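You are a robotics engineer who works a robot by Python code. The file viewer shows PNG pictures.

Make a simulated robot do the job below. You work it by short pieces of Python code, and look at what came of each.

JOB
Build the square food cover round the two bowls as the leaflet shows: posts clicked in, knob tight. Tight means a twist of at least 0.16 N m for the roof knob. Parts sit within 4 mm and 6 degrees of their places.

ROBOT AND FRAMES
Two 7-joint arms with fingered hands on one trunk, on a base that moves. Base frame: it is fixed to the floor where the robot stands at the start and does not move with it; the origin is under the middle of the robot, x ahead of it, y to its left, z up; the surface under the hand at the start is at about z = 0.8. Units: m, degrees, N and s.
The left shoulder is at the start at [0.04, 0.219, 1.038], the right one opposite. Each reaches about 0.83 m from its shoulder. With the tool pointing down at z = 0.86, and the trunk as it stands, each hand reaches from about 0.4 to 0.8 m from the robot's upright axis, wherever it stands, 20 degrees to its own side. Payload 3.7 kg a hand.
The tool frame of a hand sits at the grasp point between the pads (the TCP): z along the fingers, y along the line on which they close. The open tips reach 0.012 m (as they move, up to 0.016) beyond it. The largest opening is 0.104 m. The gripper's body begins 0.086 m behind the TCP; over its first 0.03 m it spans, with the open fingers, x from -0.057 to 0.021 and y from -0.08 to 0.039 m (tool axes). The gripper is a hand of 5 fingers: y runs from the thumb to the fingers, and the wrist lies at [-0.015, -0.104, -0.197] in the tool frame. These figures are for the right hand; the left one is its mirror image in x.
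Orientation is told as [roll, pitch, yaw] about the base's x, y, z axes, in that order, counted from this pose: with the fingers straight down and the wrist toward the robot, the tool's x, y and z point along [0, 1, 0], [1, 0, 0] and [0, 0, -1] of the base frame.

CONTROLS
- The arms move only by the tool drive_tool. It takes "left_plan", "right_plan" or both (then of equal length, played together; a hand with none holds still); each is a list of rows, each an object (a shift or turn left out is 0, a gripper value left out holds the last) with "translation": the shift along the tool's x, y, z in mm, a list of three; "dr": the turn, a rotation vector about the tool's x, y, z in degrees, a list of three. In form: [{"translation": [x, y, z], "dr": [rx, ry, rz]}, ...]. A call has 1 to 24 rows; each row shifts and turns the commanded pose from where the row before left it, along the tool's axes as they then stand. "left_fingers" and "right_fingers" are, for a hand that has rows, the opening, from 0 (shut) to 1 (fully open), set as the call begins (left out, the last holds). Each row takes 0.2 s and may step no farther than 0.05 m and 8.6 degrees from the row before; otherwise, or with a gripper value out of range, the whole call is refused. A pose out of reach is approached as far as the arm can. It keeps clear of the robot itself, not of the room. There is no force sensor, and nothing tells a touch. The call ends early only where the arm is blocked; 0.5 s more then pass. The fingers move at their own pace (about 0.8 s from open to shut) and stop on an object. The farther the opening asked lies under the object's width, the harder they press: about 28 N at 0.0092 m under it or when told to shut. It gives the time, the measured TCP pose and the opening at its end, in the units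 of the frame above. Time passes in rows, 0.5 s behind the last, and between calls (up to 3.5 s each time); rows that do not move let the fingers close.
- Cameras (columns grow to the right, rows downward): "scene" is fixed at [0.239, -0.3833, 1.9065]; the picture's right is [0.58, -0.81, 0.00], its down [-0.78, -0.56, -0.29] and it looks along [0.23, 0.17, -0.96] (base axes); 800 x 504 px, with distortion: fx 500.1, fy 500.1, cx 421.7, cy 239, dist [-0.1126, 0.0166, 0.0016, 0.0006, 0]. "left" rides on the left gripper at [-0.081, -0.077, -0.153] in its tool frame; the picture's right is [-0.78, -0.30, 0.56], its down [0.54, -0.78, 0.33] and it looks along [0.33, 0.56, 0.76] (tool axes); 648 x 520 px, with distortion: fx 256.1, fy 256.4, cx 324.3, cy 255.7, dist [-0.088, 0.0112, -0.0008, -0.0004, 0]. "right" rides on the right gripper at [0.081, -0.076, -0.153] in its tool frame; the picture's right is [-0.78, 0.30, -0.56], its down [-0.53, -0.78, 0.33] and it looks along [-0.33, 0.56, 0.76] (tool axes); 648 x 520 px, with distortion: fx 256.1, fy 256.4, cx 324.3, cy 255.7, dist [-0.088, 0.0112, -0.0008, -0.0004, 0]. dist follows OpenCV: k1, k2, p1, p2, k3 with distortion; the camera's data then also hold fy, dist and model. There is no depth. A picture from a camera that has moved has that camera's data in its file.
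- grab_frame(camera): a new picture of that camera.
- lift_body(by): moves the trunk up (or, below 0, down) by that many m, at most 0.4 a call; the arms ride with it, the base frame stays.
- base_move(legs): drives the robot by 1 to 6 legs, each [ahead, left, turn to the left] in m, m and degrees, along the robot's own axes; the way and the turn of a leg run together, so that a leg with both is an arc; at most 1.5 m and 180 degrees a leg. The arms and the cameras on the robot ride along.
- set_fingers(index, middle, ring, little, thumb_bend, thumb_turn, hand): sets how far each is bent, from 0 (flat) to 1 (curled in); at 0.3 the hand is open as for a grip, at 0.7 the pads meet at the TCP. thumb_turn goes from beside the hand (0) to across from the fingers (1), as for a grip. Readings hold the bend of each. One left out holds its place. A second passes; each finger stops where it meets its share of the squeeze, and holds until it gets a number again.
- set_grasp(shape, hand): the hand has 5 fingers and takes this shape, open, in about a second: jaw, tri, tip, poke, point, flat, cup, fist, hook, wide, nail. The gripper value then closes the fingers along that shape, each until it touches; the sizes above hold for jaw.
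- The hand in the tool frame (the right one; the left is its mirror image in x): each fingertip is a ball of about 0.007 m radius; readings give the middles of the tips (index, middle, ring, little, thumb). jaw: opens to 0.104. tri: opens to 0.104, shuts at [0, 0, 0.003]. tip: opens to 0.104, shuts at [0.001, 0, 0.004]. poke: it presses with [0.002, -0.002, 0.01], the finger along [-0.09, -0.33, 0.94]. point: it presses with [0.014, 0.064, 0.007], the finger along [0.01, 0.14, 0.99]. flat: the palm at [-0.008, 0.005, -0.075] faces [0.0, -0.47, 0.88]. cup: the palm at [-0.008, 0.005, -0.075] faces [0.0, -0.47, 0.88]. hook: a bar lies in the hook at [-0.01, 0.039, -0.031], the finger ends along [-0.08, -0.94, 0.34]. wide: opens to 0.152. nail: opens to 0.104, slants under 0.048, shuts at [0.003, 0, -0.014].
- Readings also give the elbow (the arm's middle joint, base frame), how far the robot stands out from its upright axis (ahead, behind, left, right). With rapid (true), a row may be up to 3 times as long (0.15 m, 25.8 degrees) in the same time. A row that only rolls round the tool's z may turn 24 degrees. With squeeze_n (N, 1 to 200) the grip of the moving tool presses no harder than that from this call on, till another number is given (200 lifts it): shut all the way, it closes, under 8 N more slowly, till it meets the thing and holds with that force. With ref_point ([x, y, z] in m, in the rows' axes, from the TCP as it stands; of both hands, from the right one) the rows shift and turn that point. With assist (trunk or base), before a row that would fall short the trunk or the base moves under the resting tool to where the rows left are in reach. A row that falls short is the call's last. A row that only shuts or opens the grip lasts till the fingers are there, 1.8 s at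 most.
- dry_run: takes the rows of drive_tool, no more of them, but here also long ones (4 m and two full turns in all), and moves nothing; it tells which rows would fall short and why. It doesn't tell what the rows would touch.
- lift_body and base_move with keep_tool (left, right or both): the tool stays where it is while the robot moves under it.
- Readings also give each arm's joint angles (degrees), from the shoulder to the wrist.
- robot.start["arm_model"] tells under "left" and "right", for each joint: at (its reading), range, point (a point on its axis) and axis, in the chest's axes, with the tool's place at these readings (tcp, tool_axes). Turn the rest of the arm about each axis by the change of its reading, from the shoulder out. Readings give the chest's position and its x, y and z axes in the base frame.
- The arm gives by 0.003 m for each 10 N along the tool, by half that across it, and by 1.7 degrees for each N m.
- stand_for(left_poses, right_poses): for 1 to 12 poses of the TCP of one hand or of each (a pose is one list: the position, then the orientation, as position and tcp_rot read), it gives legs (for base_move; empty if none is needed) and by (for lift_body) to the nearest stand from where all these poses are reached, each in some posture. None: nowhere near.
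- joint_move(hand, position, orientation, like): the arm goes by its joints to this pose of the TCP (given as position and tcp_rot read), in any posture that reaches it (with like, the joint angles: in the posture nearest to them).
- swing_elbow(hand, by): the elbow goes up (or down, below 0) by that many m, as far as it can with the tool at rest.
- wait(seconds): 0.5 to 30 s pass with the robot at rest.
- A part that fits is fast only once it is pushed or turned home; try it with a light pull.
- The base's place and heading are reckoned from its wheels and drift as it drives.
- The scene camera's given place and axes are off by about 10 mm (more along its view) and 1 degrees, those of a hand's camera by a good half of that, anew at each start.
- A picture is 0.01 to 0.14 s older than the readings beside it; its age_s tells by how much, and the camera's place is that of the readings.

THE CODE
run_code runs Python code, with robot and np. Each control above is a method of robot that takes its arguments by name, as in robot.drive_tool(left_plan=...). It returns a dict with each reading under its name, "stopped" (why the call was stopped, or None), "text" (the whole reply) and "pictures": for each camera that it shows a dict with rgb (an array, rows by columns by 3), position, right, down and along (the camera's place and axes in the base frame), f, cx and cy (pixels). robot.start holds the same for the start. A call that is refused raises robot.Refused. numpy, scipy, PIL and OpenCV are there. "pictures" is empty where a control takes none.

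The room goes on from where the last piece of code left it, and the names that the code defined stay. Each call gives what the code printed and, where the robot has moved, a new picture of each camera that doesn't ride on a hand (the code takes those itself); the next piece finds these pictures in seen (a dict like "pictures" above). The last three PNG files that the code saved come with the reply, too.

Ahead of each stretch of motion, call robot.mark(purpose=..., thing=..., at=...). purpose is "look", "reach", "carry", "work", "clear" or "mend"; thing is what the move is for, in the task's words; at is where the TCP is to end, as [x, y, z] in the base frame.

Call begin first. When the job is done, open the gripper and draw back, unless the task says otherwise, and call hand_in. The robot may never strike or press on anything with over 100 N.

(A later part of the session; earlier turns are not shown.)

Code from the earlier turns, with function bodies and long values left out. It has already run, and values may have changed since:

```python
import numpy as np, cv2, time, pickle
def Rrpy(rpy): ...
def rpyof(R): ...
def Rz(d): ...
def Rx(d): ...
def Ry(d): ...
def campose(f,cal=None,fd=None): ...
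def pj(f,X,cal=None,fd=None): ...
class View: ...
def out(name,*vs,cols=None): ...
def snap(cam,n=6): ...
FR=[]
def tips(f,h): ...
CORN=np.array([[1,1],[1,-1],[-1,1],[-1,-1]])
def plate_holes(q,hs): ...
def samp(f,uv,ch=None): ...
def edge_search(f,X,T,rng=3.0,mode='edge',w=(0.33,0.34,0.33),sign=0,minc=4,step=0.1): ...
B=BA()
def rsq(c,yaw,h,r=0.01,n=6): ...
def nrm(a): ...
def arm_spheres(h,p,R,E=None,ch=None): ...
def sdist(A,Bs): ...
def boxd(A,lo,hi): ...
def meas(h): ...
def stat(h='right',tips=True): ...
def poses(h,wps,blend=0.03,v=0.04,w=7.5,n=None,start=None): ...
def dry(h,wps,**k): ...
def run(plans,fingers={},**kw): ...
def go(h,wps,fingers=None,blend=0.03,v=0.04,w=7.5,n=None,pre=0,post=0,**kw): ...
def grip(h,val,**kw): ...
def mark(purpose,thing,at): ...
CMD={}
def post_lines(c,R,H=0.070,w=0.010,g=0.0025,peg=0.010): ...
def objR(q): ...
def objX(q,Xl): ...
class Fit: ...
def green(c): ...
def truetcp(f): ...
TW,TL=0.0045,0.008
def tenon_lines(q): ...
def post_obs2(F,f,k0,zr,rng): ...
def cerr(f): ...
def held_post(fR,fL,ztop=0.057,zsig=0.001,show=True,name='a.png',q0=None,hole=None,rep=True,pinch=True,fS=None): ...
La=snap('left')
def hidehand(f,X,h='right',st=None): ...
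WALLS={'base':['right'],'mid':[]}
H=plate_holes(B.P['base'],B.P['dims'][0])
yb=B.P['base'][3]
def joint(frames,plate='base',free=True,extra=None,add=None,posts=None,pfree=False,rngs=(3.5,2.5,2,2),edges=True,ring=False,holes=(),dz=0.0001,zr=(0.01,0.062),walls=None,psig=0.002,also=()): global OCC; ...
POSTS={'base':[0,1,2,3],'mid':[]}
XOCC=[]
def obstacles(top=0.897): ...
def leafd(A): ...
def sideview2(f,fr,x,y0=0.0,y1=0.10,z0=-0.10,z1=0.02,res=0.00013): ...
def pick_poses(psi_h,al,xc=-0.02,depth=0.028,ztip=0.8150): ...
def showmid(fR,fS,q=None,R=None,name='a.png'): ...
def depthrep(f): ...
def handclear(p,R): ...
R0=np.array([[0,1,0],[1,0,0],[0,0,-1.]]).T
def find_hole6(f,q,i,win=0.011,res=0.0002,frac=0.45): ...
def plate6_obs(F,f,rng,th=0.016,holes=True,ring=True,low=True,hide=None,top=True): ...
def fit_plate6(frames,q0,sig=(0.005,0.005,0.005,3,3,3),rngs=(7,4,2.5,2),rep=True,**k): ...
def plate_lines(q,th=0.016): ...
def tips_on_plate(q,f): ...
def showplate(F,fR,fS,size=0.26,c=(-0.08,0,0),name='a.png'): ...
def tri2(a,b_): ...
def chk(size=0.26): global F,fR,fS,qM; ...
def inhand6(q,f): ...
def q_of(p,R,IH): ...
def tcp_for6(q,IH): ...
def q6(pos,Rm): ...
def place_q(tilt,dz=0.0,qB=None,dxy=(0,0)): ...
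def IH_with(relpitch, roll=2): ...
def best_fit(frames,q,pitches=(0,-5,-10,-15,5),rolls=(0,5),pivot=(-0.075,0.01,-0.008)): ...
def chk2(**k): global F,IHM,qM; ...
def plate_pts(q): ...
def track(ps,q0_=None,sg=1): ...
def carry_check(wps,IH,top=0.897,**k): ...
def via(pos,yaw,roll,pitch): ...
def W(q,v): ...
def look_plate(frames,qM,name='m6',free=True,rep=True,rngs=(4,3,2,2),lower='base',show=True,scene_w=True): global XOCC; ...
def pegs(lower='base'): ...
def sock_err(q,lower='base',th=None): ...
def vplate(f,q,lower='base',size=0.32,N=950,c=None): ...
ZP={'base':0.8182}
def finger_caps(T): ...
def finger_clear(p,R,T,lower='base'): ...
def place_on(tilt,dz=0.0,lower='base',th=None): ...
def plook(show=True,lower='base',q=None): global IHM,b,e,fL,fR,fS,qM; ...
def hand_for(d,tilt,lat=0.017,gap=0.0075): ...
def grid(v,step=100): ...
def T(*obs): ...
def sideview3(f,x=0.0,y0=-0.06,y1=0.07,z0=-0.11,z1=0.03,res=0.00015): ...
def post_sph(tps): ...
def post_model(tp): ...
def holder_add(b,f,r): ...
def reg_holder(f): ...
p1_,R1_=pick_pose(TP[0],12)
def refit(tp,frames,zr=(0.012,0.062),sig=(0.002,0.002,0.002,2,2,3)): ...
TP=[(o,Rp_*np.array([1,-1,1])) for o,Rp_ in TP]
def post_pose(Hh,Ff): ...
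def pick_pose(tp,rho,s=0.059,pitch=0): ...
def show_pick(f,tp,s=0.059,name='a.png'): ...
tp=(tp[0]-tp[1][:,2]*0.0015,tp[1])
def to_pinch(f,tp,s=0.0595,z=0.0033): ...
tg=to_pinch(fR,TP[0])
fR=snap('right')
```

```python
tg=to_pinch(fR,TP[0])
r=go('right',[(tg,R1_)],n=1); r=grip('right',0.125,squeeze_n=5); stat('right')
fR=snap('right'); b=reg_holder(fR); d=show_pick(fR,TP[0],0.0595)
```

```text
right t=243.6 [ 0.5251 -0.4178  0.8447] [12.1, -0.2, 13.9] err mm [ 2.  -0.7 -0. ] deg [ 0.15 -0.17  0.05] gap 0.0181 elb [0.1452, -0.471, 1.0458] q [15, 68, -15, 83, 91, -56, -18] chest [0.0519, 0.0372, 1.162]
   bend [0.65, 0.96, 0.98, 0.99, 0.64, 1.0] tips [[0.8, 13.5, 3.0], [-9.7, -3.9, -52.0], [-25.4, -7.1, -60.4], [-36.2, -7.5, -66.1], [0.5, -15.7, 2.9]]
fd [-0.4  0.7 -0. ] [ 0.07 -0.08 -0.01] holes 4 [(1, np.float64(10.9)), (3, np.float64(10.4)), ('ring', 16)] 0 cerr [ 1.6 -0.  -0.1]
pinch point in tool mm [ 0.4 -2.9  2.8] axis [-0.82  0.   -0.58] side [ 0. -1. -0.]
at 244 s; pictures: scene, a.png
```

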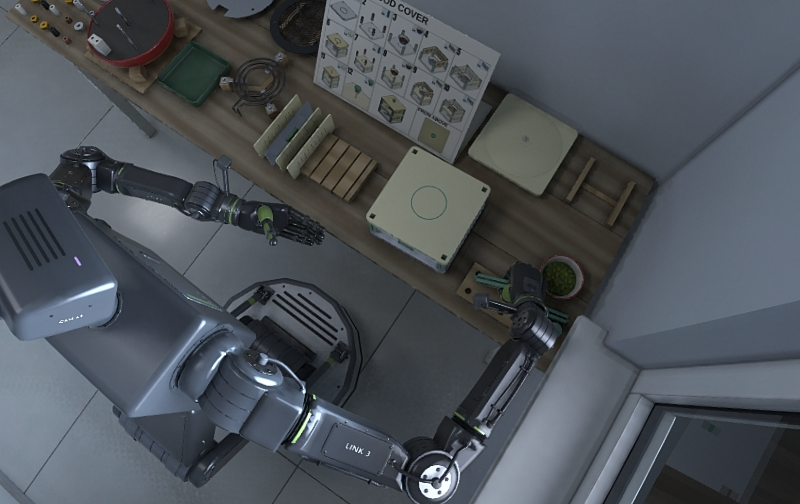

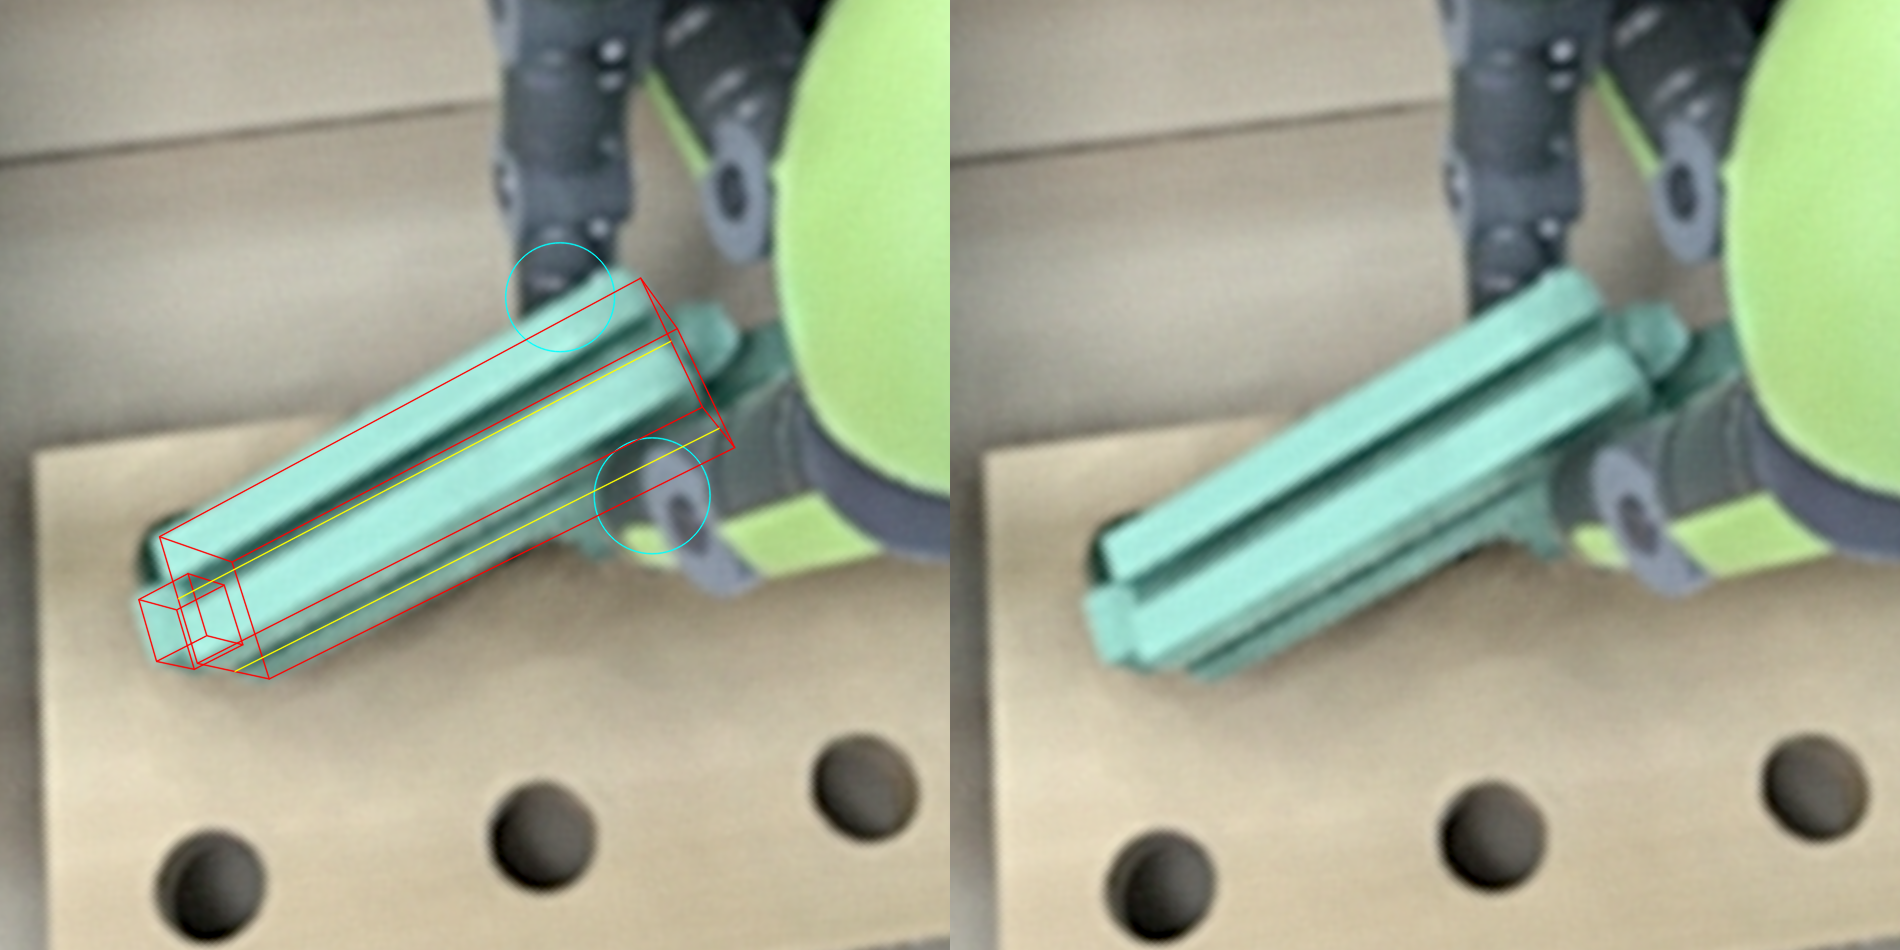

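```python
code='''
PC=np.array([0.0005,-0.001,0.003]); SP=0.0595
def post_in_hand(p,R,beta,sp=SP):
    """world pose (foot, axes) of a post held beta degrees off the fingers' line"""
    b_=np.radians(beta); a=np.array([-np.sin(b_),0,-np.cos(b_)]); s=np.array([0,-1.,0]); Rl=np.array([np.cross(s,a),s,a]).T
    return p+R@(PC-a*sp),R@Rl
def edge_pose(rho,dist,z,xl=-0.012):
    q=B.P['mid']; R=Rz(q[3])@Rx(rho)@R0; X=q[:3]+Rz(q[3])@[xl,-0.1003-dist,0]; X[2]=z
    return X-R@PC,R
def reach_depth(g,sp=SP):
    g=np.radians(g); a=(sp*np.sin(g)+0.009*np.cos(g),sp*np.cos(g)-0.009*np.sin(g)); b_=((sp+0.008)*np.sin(g)+0.0045*np.cos(g),(sp+0.008)*np.cos(g)-0.0045*np.sin(g))
    return a,b_
def post_pts(tp):
    o,Rq=tp; return np.array([o+Rq@[a*w,b_*w,s] for a in(-1,1) for b_ in(-1,1) for w,s in((0.0045,-0.008),(0.009,0),(0.009,0.02),(0.009,0.04),(0.009,0.07))])
def post_path_check(ps,beta,others=()):
    q=B.P['mid']; o=[]
    for p,R in ps:
        P=post_pts(post_in_hand(p,R,beta)); Pl=np.c_[(P-q[:3])@Rz(q[3]),np.zeros(len(P))]; A=arm_spheres('right',p,R); Al=np.c_[(A[:,:3]-q[:3])@Rz(q[3]),A[:,3]]
        o.append([boxd(Pl,[-.1003,-.1003,-0.104],[.1003,.1003,0]),P[:,2].min()-0.81,boxd(Al,[-.1003,-.1003,-0.104],[.1003,.1003,0]),min([boxd(Al,np.r_[CORN[i]*0.087-0.009,0],np.r_[CORN[i]*0.087+0.009,0.077]) for i in POSTS['mid']]+[1]),boxd(A,*obstacles()['sill']),sdist(A,arm_spheres('left',*meas('left')))])
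    o=np.array(o); print(len(ps),'rows; min clearance post-tower %.3f post-holder %.3f hand-tower %.3f hand-posts %.3f sill %.3f left %.3f'%tuple(o.min(0))); return o
def mid_reg(fs,free=True,verbose=False):
    b=joint(fs,'mid',free=free,ring=True,holes=tuple(i for i in range(4) if i not in POSTS['mid']),also=(),psig=0.001)
    B.P['mid'][2]=ZP['mid']
    print('mid',B.P['mid'].round(4),*['%s fd %s'%(f['cam'],(f['fd'][:3]*1000).round(1)) for f in fs if 'fd' in f]); return b
def fit_beta(fR,fL,beta,sp=SP,show=True):
    p,R=truetcp(fR); tp=refit(post_in_hand(p,R,beta,sp),[f for f in(fR,fL) if f is not None],zr=(0.004,0.045),sig=(0.002,0.002,0.001,4,6,4))
    a=R.T@tp[1][:,2]; be=np.degrees(np.arctan2(-a[0],-a[2])); print('beta %.1f'%be,'side tilt %.1f'%np.degrees(np.arcsin(a[1])),'pinch off axis mm',((p+R@PC-tp[0])@tp[1]*1000).round(1))
    if show: out('a.png',*[View(f,tp[0]+tp[1][:,2]*0.03,0.13,950,sharp=0.8).lines(post_model(tp)).line(rsq(B.P['mid'][:3],B.P['mid'][3],0.1003),(255,255,0)) for f in(fR,fL) if f is not None])
    return tp,be
'''
open('lib21.py','w').write(code); exec(compile(code,'/workdir/runs/start0/lib21.py','exec'))
beta=54.7; rho0=-30; (ra,da),(rb,db)=reach_depth(beta+rho0); print(ra,da,rb,db)
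pE,RE=edge_pose(rho0,max(ra,rb)+0.005,0.8995+da)
p0,Rc_=CMD['right']
wps=[(p0+[0,0.001,0.016],Rc_,0.008),(p0+[0.012,0.02,0.07],Rz(9)@Rx(-6)@R0,0.025),(pE+[0,-0.012,0],RE,0.025),(pE,RE,0.008)]
ps=poses('right',wps,blend=[0.006,0.025,0.008]); o=post_path_check(ps,beta); d=dry('right',wps,blend=[0.006,0.025,0.008])
```

```text
0.033039664488904566 0.050295432898630255 0.03229431428044294 0.05944390015094887
11 rows; min clearance post-tower 0.005 post-holder 0.005 hand-tower 0.045 hand-posts 1.000 sill 0.030 left 0.185
dry 11 every row is in reach
at 244 s; pictures: scene
```

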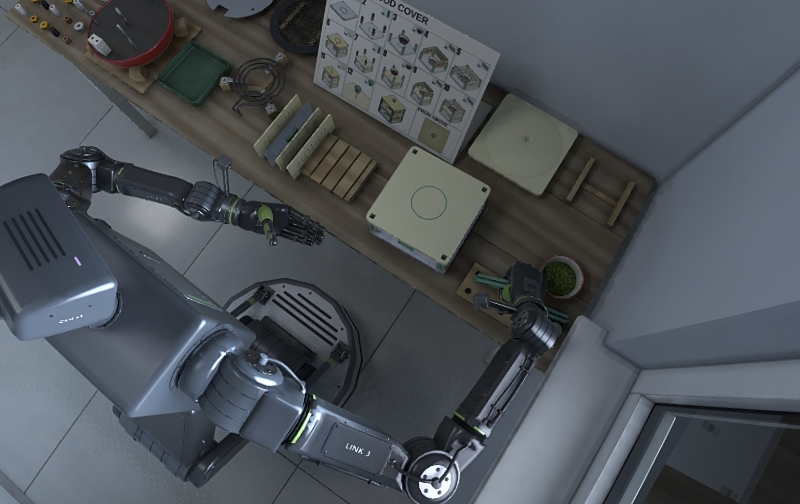

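```python
mark('carry','post',pE)
r=go('right',wps,blend=[0.006,0.025,0.008]); stat('right')
fR=snap('right'); fL=snap('left'); fS=snap('scene',4)
WALLS.setdefault('mid',[]); b=mid_reg([fS,fR,fL]); print('cerr',(cerr(fR)*1000).round(1))
tp,be=fit_beta(fR,fL,beta)
```

```text
right t=247.1 [ 0.5625 -0.3279  0.9537] [-29.9, -0.1, 4.5] err mm [-1.  -1.3  1.1] deg [ 0.11 -0.09 -0.01] gap 0.0181 elb [0.2416, -0.4246, 1.0323] q [44, 53, -37, 114, 27, -94, 20] chest [0.0526, 0.0386, 1.1616]
   bend [0.65, 1.0, 1.0, 1.0, 0.64, 1.0] tips [[0.8, 13.5, 3.0], [-8.0, -1.5, -56.8], [-25.6, -5.3, -63.9], [-37.3, -5.7, -69.3], [0.5, -15.7, 2.9]]
mid [ 0.5637 -0.1889  0.9042  4.5678] right fd [-0.6  0.4 -0.9] left fd [-0.5 -0.6 -0.9]
cerr [-1.6 -0.9  0.1]
shift lead,side mm [ 0.1 -1.5] rot [ 1.6  4.4 -6.9] sd [1.2  0.51]
   r296g+1+0 n14 -0.02±0.09 | r296g+0+1 n14 0.00±0.03 | r296s+1 n12 -0.01±0.12 | r296s-1 n14 0.14±0.16 | l297g+1+0 n13 0.19±0.14 | l297s-1 n12 -0.10±0.09
beta 50.3 side tilt 1.6 pinch off axis mm [-1.1  1.7 59.4]
at 247 s; pictures: scene, a.png
```

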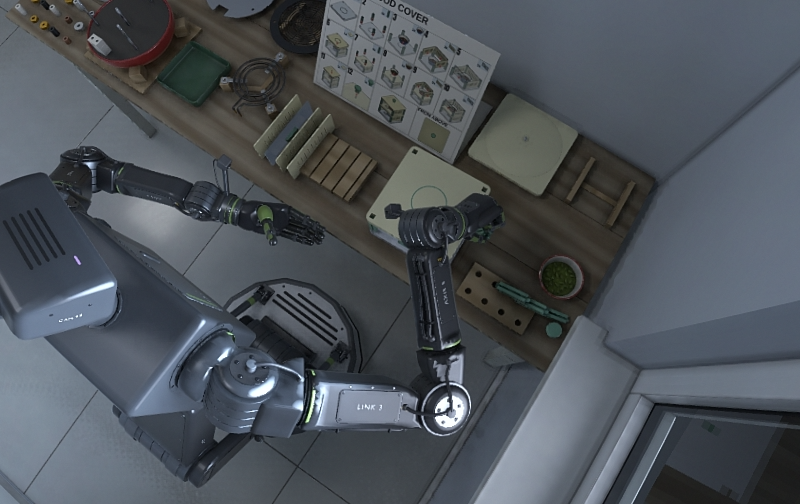

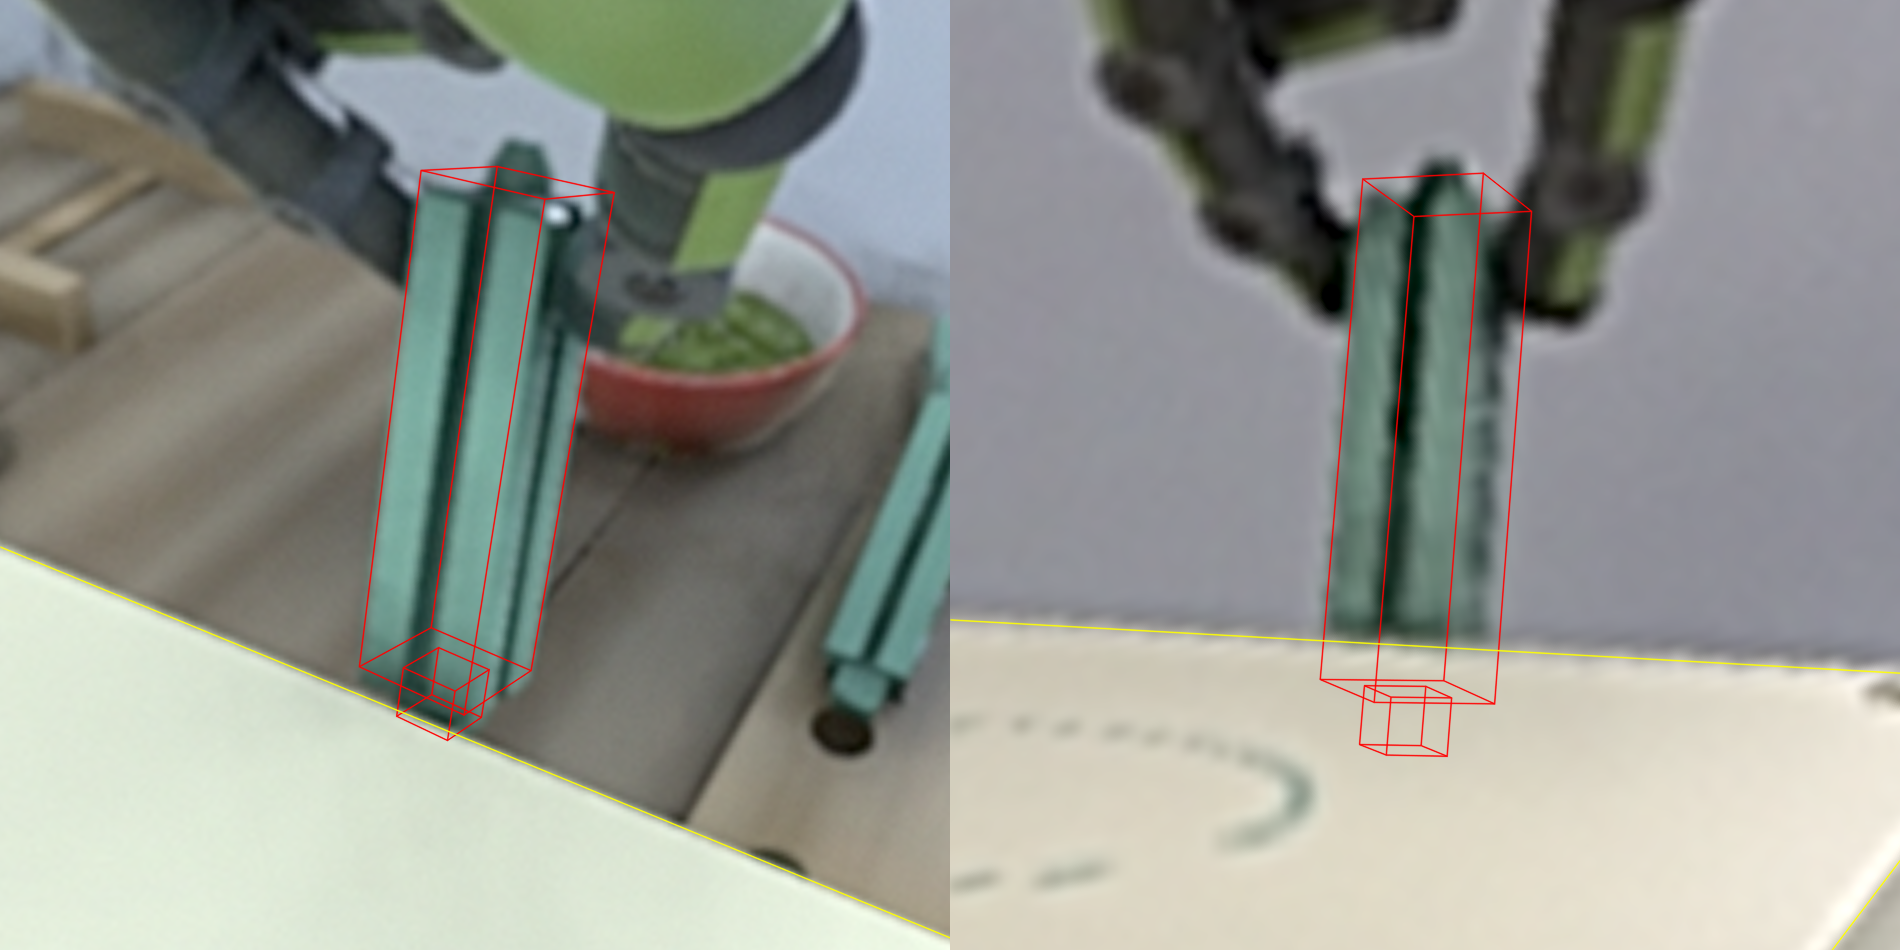

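```python
def pivot(rho0,g0,sp,dC,over=0.001,n=6,xl=-0.012,z0=None):
    ps=[]
    for t in np.linspace(0,1,n+1)[1:]:
        g=g0*(1-t)**1.15; (ra,da),(rb,db)=reach_depth(g,sp)
        z=(0.8995-0.0045*t+da) if g<=29 else 0.8905+db+(g-29)*0.00018
        p,R=edge_pose(rho0*(1-t),max(ra,rb)-over*t,z,xl); ps.append((p+dC,R))
    return ps
dC=-cerr(fR)*[0,0.7,0.7]
ps=pivot(rho0,24,0.061,dC); print(np.array([p for p,R in ps]).round(4))
mark('carry','post',ps[-1][0])
r=run({'right':ps}); stat('right')
fR=snap('right'); fL=snap('left'); fS=snap('scene',4)
b=mid_reg([fS,fR,fL]); print('cerr',(cerr(fR)*1000).round(1))
tp,be=fit_beta(fR,fL,0,0.061)
```

```text
[[ 0.5629 -0.3169  0.9561]
 [ 0.5626 -0.3127  0.9575]
 [ 0.5622 -0.3086  0.9584]
 [ 0.5619 -0.3045  0.959 ]
 [ 0.5616 -0.3007  0.9591]
 [ 0.5614 -0.2976  0.9589]]
right t=248.7 [ 0.5613 -0.2983  0.9601] [0.3, -0.2, 4.7] err mm [-0.1 -0.7  1.2] deg [ 0.32 -0.18  0.13] gap 0.0179 elb [0.2221, -0.4344, 1.0258] q [38, 55, -20, 108, 54, -84, 22] chest [0.0525, 0.0383, 1.1616]
   bend [0.67, 1.0, 1.0, 1.0, 0.64, 1.0] tips [[0.9, 12.1, 2.2], [-8.7, -3.9, -57.3], [-24.8, -4.9, -64.6], [-37.3, -5.7, -69.3], [1.0, -13.1, 2.8]]
mid [ 0.5636 -0.1888  0.9042  4.4636] right fd [-1.1 -0.4  0.1] left fd [-0.4 -0.6 -1.1]
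cerr [-1.2 -1.1  1.2]
shift lead,side mm [-0.   0.3] rot [0.4 1.  0.4] sd [0.53 0.52]
   r299g+1+0 n12 -0.02±0.12 | r299g+0+1 n10 -0.01±0.04 | r299s+1 n5 -0.08±0.15 | r299s-1 n10 -0.01±0.14 | l300g+1+0 n12 -0.01±0.10 | l300s-1 n11 0.01±0.07
beta -1.0 side tilt 0.4 pinch off axis mm [-0.2 -0.2 61. ]
at 249 s; pictures: scene, a.png
```

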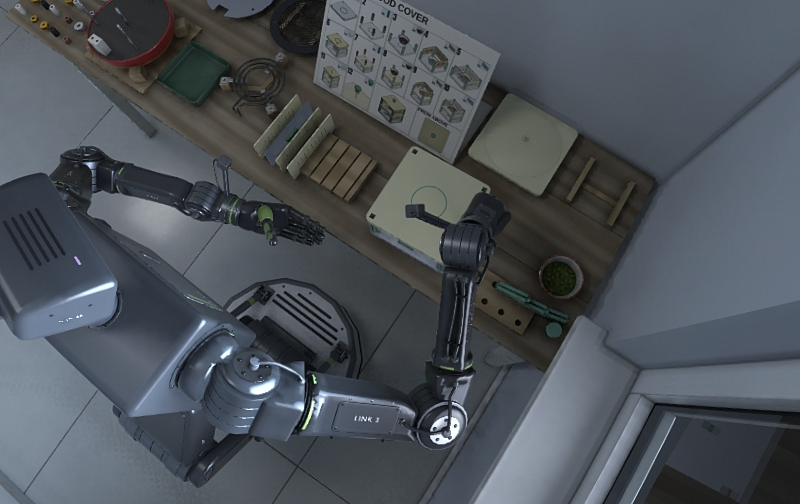

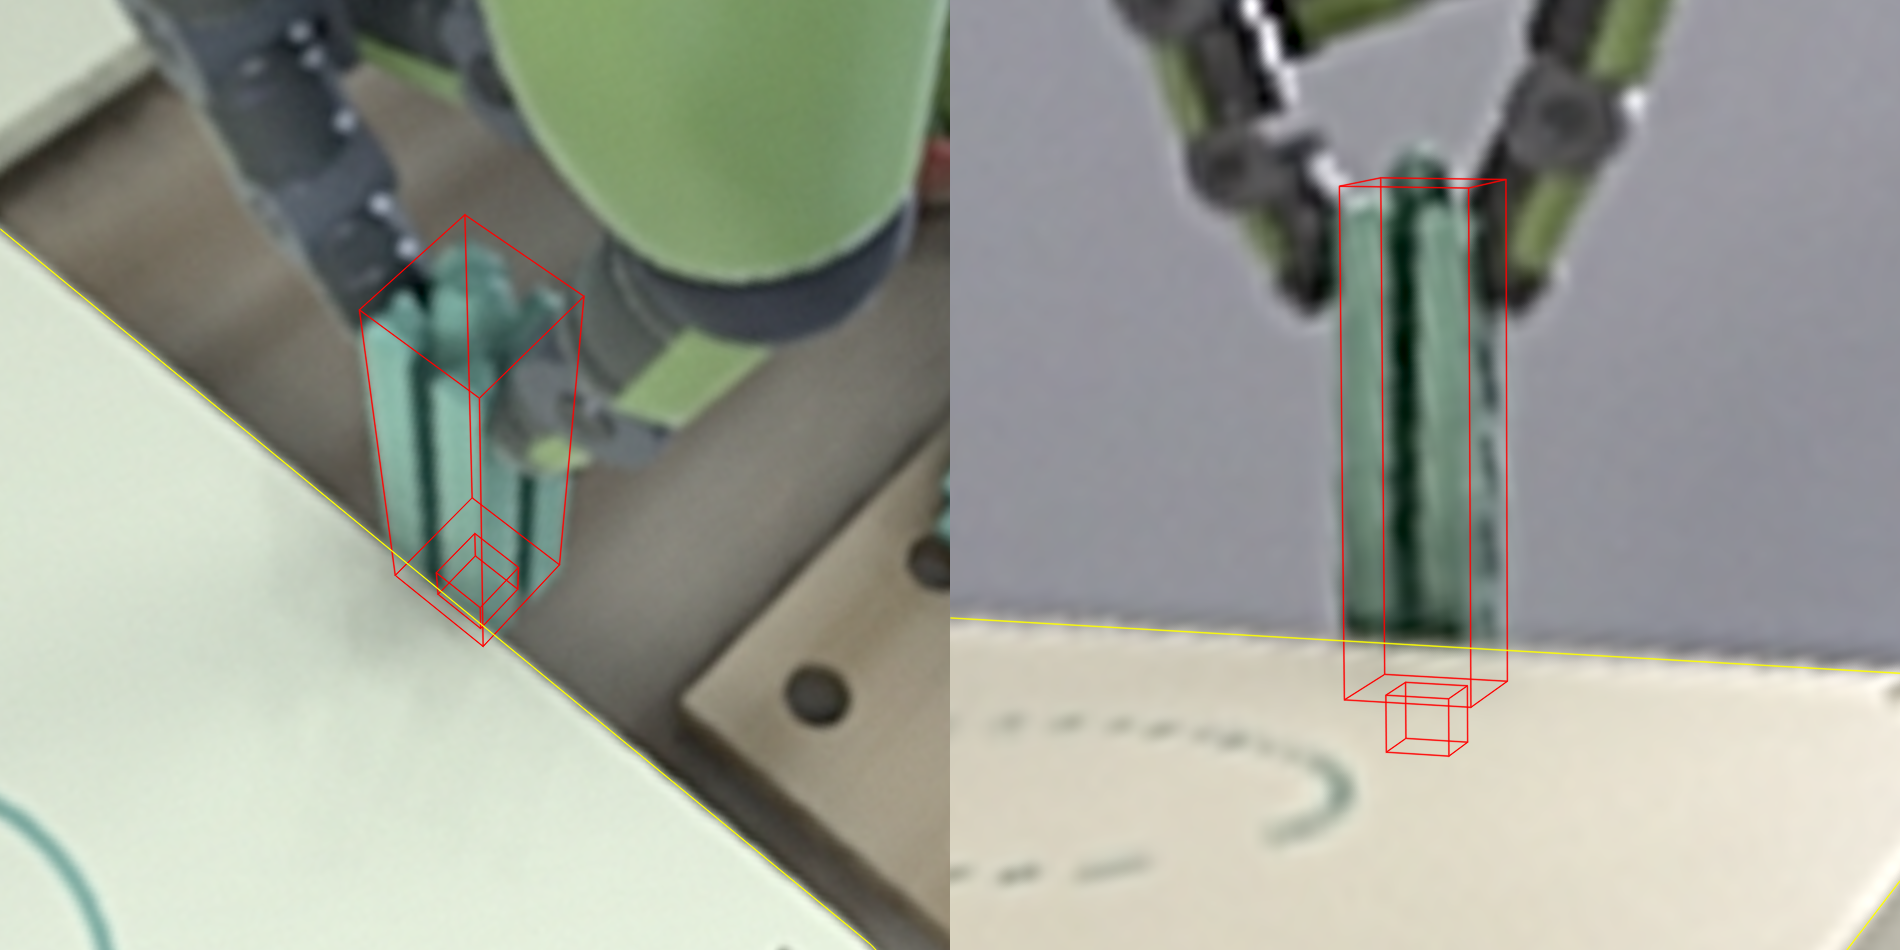

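```python
code='''
def midocc():
    q=B.P['mid']; return [(q[:3]-[0,0,0.009],Rz(q[3]),np.array([0.0985,0.0985,0.0068]))]
def mid_reg(fs,free=True,pfree=False,quiet=False):
    global XOCC,H,yb
    XOCC=midocc(); old=B.P['mid'].copy()
    b=joint(fs,'mid',free=free,ring=RING,holes=tuple(i for i in range(4) if i not in POSTS['mid'] and i not in HSKIP),also=('base',),psig=0.001,pfree=pfree)
    XOCC=[]; B.P['mid'][2]=ZP['mid']; B.P['base'][2]=ZP['base']; H=plate_holes(B.P['mid'],B.P['dims'][0]); yb=B.P['mid'][3]
    if not quiet: print('mid',B.P['mid'].round(4),'moved',((B.P['mid']-old)*[1000,1000,1000,1]).round(1),'base',B.P['base'].round(4),*['%s fd %s'%(f['cam'],(f['fd'][:3]*1000).round(1)) for f in fs if 'fd' in f])
    return b
RING=True; HSKIP=()
def look_up(hi,ztop,q0=None):
    global fS,fL,fR,HSKIP
    fS,fL,fR=snap('scene',4),snap('left'),snap('right'); HSKIP=(hi,)
    mid_reg([fS,fR,fL]); HSKIP=()
    F=held_post(fR,fL,ztop=ztop,hole=np.r_[H[hi],yb],q0=q0,zsig=0.002); print('cerr',(cerr(fR)*1000).round(1)); return F
def to_hole(hi,ztop,via=()):
    p0,Rc_=CMD['right']; Rh=Rrpy([0,0,yb+0.5]); tg=np.r_[H[hi][:2],H[hi][2]+TL+0.005+ztop]-Rh@[0.0005,-0.0005,0]+[0.0008,0,0]
    mark('carry','post',tg); out_=Rz(yb)@[0,-0.003,0]
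    wps=[(p0+out_+[0,0,0.008],Rc_,0.008),(np.r_[(p0+out_)[:2],tg[2]+0.012],Rc_,0.02)]+[(np.array(x),Rh,0.035) for x in via]+[(tg+[0,-0.003,0.014],Rh,0.035),(tg,Rh,0.01)]
    bl=[0.004,0.012]+[0.03]*len(via)+[0.012]
    post_path_check(poses('right',wps,blend=bl),0)
    go('right',wps,blend=bl,post=1); stat()
'''
open('lib22.py','w').write(code); exec(compile(code,'/workdir/runs/start0/lib22.py','exec'))
b=mid_reg([fS,fR,fL])
ZT=0.0655
to_hole(0,ZT); F=look_up(0,ZT)
```

```text
mid [ 0.5636 -0.1888  0.9042  4.4638] moved [-0. -0.  0.  0.] base [ 0.5625 -0.1879  0.8182  4.0913] right fd [-1.1 -0.4  0.1] left fd [-0.4 -0.7 -1.1]
11 rows; min clearance post-tower 0.000 post-holder 0.083 hand-tower 0.044 hand-posts 1.000 sill 0.222 left 0.203
right t=251.3 [ 0.6446 -0.0955  0.9817] [0.1, 0.3, 5.2] err mm [-0.2  0.4 -1. ] deg [0.07 0.31 0.24] gap 0.0176 elb [0.3548, -0.2927, 1.0329] q [61, 24, -42, 91, 36, -93, 35] chest [0.0526, 0.0392, 1.1613]
   bend [0.67, 1.0, 1.0, 1.0, 0.64, 1.0] tips [[0.9, 12.1, 2.2], [-8.7, -3.9, -57.3], [-24.8, -4.9, -64.6], [-37.3, -5.7, -69.3], [1.3, -12.0, 2.0]]
mid [ 0.5635 -0.1889  0.9042  4.5215] moved [-0.1 -0.   0.   0.1] base [ 0.5633 -0.1878  0.8182  4.4076] right fd [-1.1  0.5  0.2] left fd [ 0.4  0.6 -0.8]
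post foot [ 0.6458 -0.099   0.9158] [-2.  -2.2  3.7] sd [1.34 1.24 0.42] [1.2 1.3 0.8] dw [ 0.3  0.   0.7  0.2 -0.1 -0.2 -0.1 -0.3]
   rg-1+0 n14 -0.23±0.06 | rg+0+1 n14 -0.30±0.04 | rs-1 n14 0.01±0.13 | lg-1+0 n14 0.27±0.17 | lg+0+1 n14 0.39±0.19 | ls+1 n14 0.08±0.11 | ls-1 n14 0.01±0.09 | lf-1+0 n3 -0.06±0.05 | lf+0+1 n3 0.14±0.05
   pinch in post mm [ 0.3  2.7 64.2] foot in tool [-4.4  2.3 66.1]
   tenon - hole mm [ 2.85 -3.89  3.65] yaw -0.9
cerr [-1.3  0.8 -0.8]
at 251 s; pictures: scene, a.png
```

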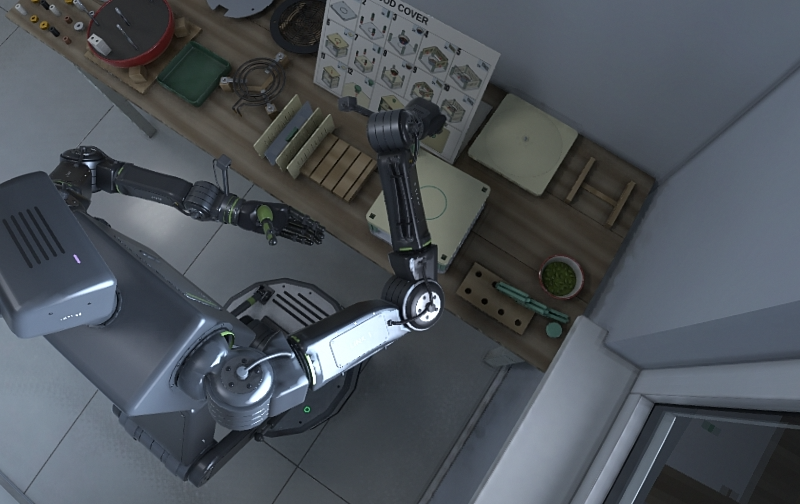

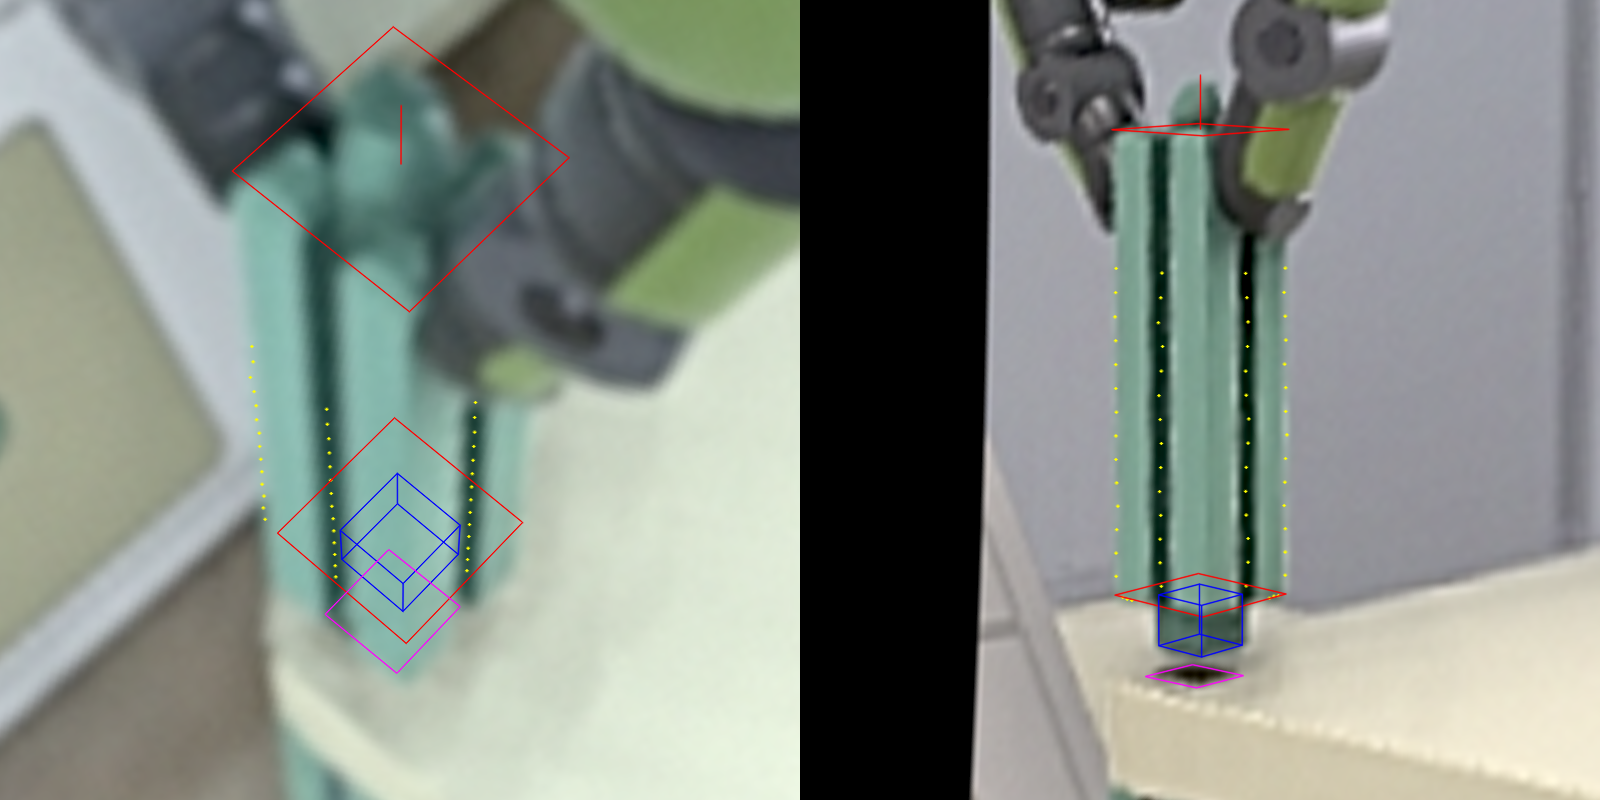

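```python
code='''
def foot_obs2(F,f,rng):
    q=F.q; R=objR(q); d=nrm(R.T@(campose(f)[0]-q[:3])); dh=nrm([d[0],d[1],0])
    s=np.array([-0.0072,-0.006,-0.0048,0.0048,0.006,0.0072])
    for nv in([1,0,0],[-1,0,0],[0,1,0],[0,-1,0]):
        nv=np.array(nv,float)
        if nv@dh<0.35: continue
        t=np.cross([0,0,1],nv); Xl=nv*0.009+s[:,None]*t; X=objX(q,Xl); T=np.tile(R@t,(6,1)); u=pj(f,X); tt=pj(f,X+T*1e-4)-u
        s_=int(np.sign(np.median(((pj(f,objX(q,Xl+[0,0,0.004]))-u)*np.c_[tt[:,1],-tt[:,0]]).sum(1)))) or 1
        ok,uv,n=edge_search(f,X,T,rng,'edge',w=(-0.6,1,-0.4),sign=s_,minc=1.5)
        gi=green(samp(f,(uv+s_*n*2)[None])[0]); go_=green(samp(f,(uv-s_*n*2)[None])[0]); ok&=(gi>go_+5)&(gi>10)
        if f['cam']=='right': ok&=~hidehand(f,X)|True
        if ok.sum()>=2: F.add('F%+d%+d'%(nv[0],nv[1]),f,lambda q,X=Xl[ok]:objX(q,X),uv[ok],n[ok],0.4)
def held_post2(fR,fL,ztop,hole,q0=None,show=True,name='a.png'):
    p,R=truetcp(fR); fs=[fR,fL]; mid=p+R@[0.0008,-0.0004,0.0026]
    if q0 is None: q0=q6(p+R@[0.0008,-0.0004,ztop],Rz(rpyof(R)[2]))
    F=Fit(np.r_[q0[:6],np.zeros(8)],[0.004,0.004,0.002,3,3,4]+[0.0004]*8); F.ex=[lambda q:(objR(q).T@(mid-q[:3]))[:2]/0.0007]
    for it,r_ in enumerate((4,3,2.5,2,2)):
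        F.o=[]
        for i,f in enumerate(fs):
            post_obs2(F,f,6+4*i,(0.003,0.05) if f is fL else (0.004,0.042),min(r_,3.5))
            if it>0: foot_obs2(F,f,r_+1)
        F.solve()
    print('post foot',F.q[:3].round(4),F.q[3:6].round(1),'sd',(F.sd[:3]*1000).round(2),F.sd[3:6].round(1)); F.report()
    print('   pinch in post mm',(objR(F.q).T@(mid-F.q[:3])*1000).round(1),'foot in tool',(R.T@(F.q[:3]-p)*1000).round(1))
    print('   tenon - hole mm',((objX(F.q,[0,0,-TL])-hole[:3])*1000).round(2),'yaw %.1f'%(F.q[5]-hole[3]))
    if show:
        vs=[View(f,objX(F.q,[0,0,0.03]),0.11 if f is fL else 0.075,900,sharp=0.7) for f in fs]
        for v in vs: F.draw(v).lines(post_lines(F.q[:3],objR(F.q),H=0.07,w=0.009,peg=0.007)[4:]).lines(tenon_lines(F.q),(0,0,255)).line(rsq(hole[:3],hole[3],0.00525,0.0001,2),(255,0,255))
        out(name,*vs)
    return F
def look_up(hi,ztop,q0=None):
    global fS,fL,fR,HSKIP
    fS,fL,fR=snap('scene',4),snap('left'),snap('right'); HSKIP=(hi,)
    mid_reg([fS,fR,fL]); HSKIP=()
    F=held_post2(fR,fL,ztop,np.r_[H[hi],yb],q0=q0); print('cerr',(cerr(fR)*1000).round(1)); return F
'''
open('lib23.py','w').write(code); exec(compile(code,'/workdir/runs/start0/lib23.py','exec'))
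F=held_post2(fR,fL,0.066,np.r_[H[0],yb])
```

```text
post foot [ 0.6416 -0.0947  0.9168] [1.4 1.  4.7] sd [0.15 0.15 0.17] [0.5 0.6 0.6]
   rg-1+0 n14 -0.36±0.12 | rg+0+1 n14 -0.30±0.12 | rs-1 n14 -0.01±0.11 | rF-1+0 n6 -0.29±0.22 | rF+0+1 n6 0.36±0.15 | lg-1+0 n14 0.35±0.16 | lg+0+1 n14 0.49±0.17 | ls+1 n13 0.20±0.16 | ls-1 n14 0.19±0.14 | lF-1+0 n6 -0.00±0.19 | lF+0+1 n6 -0.05±0.13
   pinch in post mm [ 0.5  1.9 62.5] foot in tool [ 0.3 -1.5 65.1]
   tenon - hole mm [-1.79  0.85  4.62] yaw 0.2
at 251 s; pictures: a.png
```

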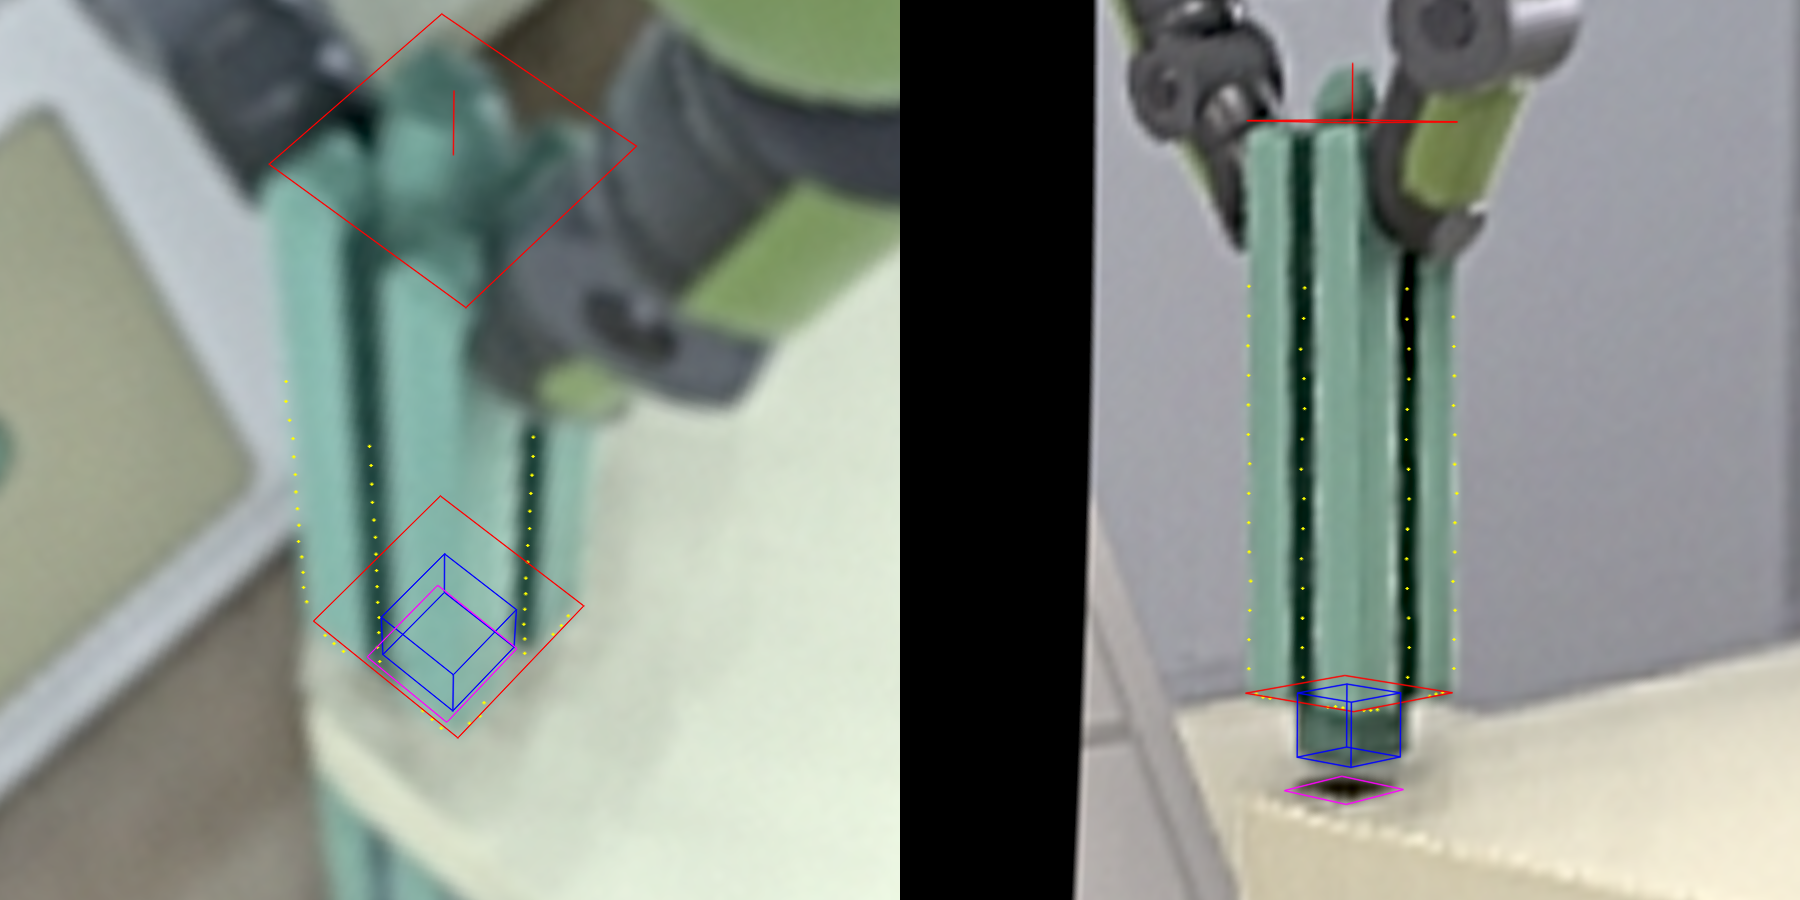

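```python
code='''
def foot_height(La,hole,z0=0.003):
    Fq=Fit(np.r_[hole+[0,0,z0],0,0,yb,np.zeros(8)],[0.0007,0.0007,0.004,1,1,2]+[0.0005]*8)
    for it in range(3):
        Fq.o=[]; post_obs2(Fq,La,6,(0.003,0.05),3); foot_obs2(Fq,La,4.5 if it==0 else 2.5); Fq.solve()
    return Fq
def vfoot(La,hole,size=0.11):
    return View(La,hole+[0,0,0.035],size,800,sharp=0.7).lines(post_lines(hole,Rz(yb),H=0.07,w=0.009,peg=0.007)[4:])
def enter_up(F,hi,k=0.8):
    global La,zseat,pin,HSKIP
    hole=H[hi]; tip=objX(F.q,[0,0,-TL]); d=hole-tip; p0,Rc_=CMD['right']
    pin=p0+[d[0]*k,d[1]*k,-0.0015]; zseat=p0[2]+d[2]-TL
    mark('work','click the post into its hole',[pin[0],pin[1],zseat])
    run({'right':[(pin,Rc_)]+[(np.r_[pin[:2],z],Rc_) for z in np.linspace(pin[2],zseat+0.002,4)[1:]]}); stat('right',False)
    La=snap('left'); HSKIP=(hi,); mid_reg([La],free=False,quiet=True); HSKIP=()
    Fq=foot_height(La,hole); hgt=Fq.q[2]-hole[2]; print('foot above plate mm %.1f'%(hgt*1000),Fq.q[3:6].round(1),'n',[len(o[3]) for o in Fq.o])
    out('b.png',vfoot(La,hole)); return hgt<0.005
def press_up(hi,over=0.0085,sq=5):
    global La,HSKIP
    p0,Rc_=CMD['right']; v1=vfoot(La,H[hi])
    run({'right':[(np.r_[pin[:2],z],Rc_) for z in np.linspace(p0[2],zseat-over,5)[1:]]},{'right':0.0},squeeze_n=sq); stat()
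    La=snap('left'); HSKIP=(hi,); mid_reg([La],free=False,quiet=True); HSKIP=()
    Fq=foot_height(La,H[hi],0); print('foot above plate mm %.1f'%((Fq.q[2]-H[hi][2])*1000),Fq.q[3:6].round(1))
    out('b.png',v1,vfoot(La,H[hi]).ball(tips(La,'right')[[0,4]]))
'''
open('lib24.py','w').write(code); exec(compile(code,'/workdir/runs/start0/lib24.py','exec'))
ok=enter_up(F,0)
```

```text
right t=252.4 [ 0.6463 -0.0964  0.972 ] [0.1, 0.3, 5.2] err mm [ 0.1  0.1 -0.1] deg [0.07 0.31 0.24] gap 0.0176 elb [0.3543, -0.2949, 1.0283] q [60, 24, -42, 91, 35, -92, 34] chest [0.0527, 0.0393, 1.1613]
foot above plate mm 3.5 [0.1 0.1 5.7] n [14, 14, 13, 14, 4, 6]
at 252 s; pictures: scene, b.png
```

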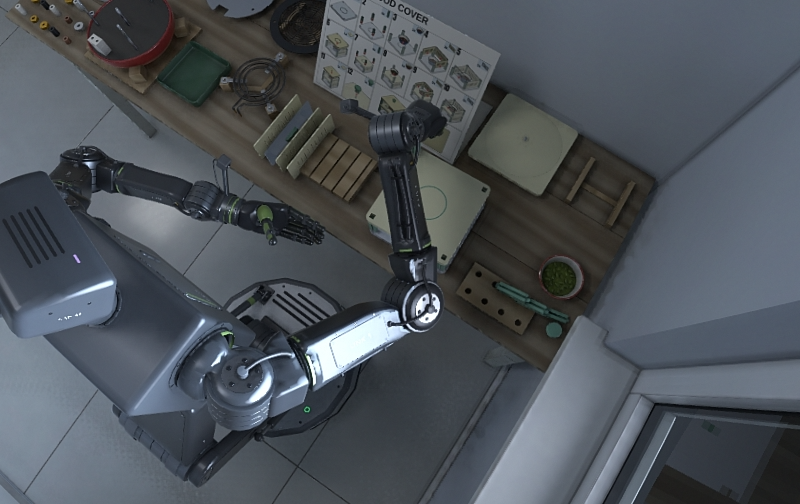

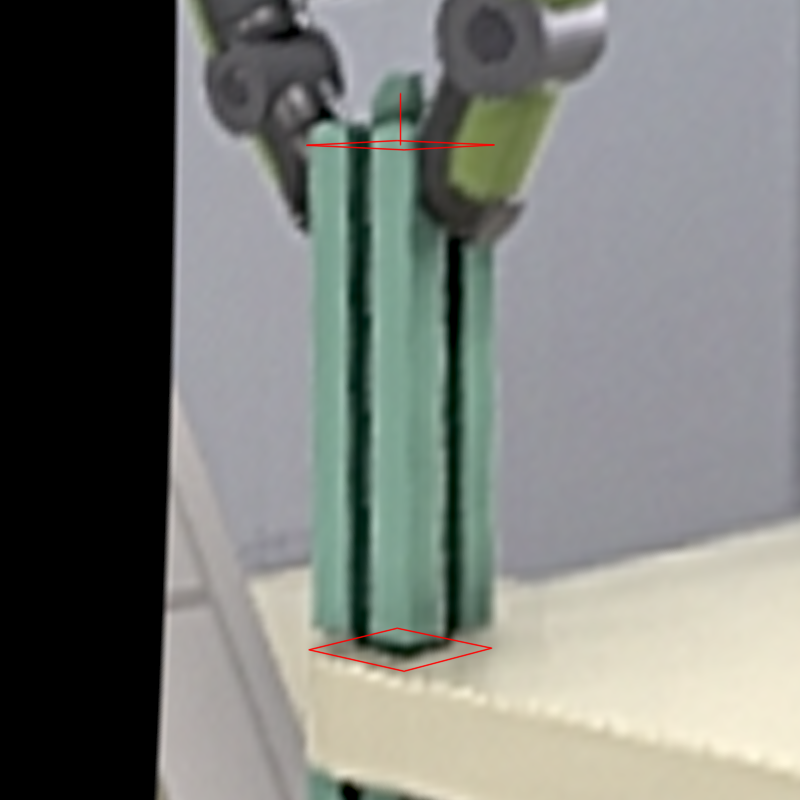

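```python
zseat-=0.001
press_up(0)
```

```text
right t=253.5 [ 0.6468 -0.0959  0.9653] [0.2, 0.0, 5.2] err mm [0.6 0.6 4.7] deg [0.2  0.02 0.24] gap 0.0175 elb [0.3526, -0.2965, 1.0243] q [59, 24, -42, 91, 34, -91, 35] chest [0.0507, 0.0394, 1.1627]
   bend [0.67, 1.0, 1.0, 1.0, 0.64, 1.0] tips [[0.9, 12.1, 2.2], [-8.7, -3.9, -57.3], [-24.8, -4.9, -64.6], [-37.3, -5.7, -69.3], [1.3, -12.0, 2.0]]
foot above plate mm 1.0 [-0.4 -0.1  6.3]
at 254 s; pictures: scene, b.png
```

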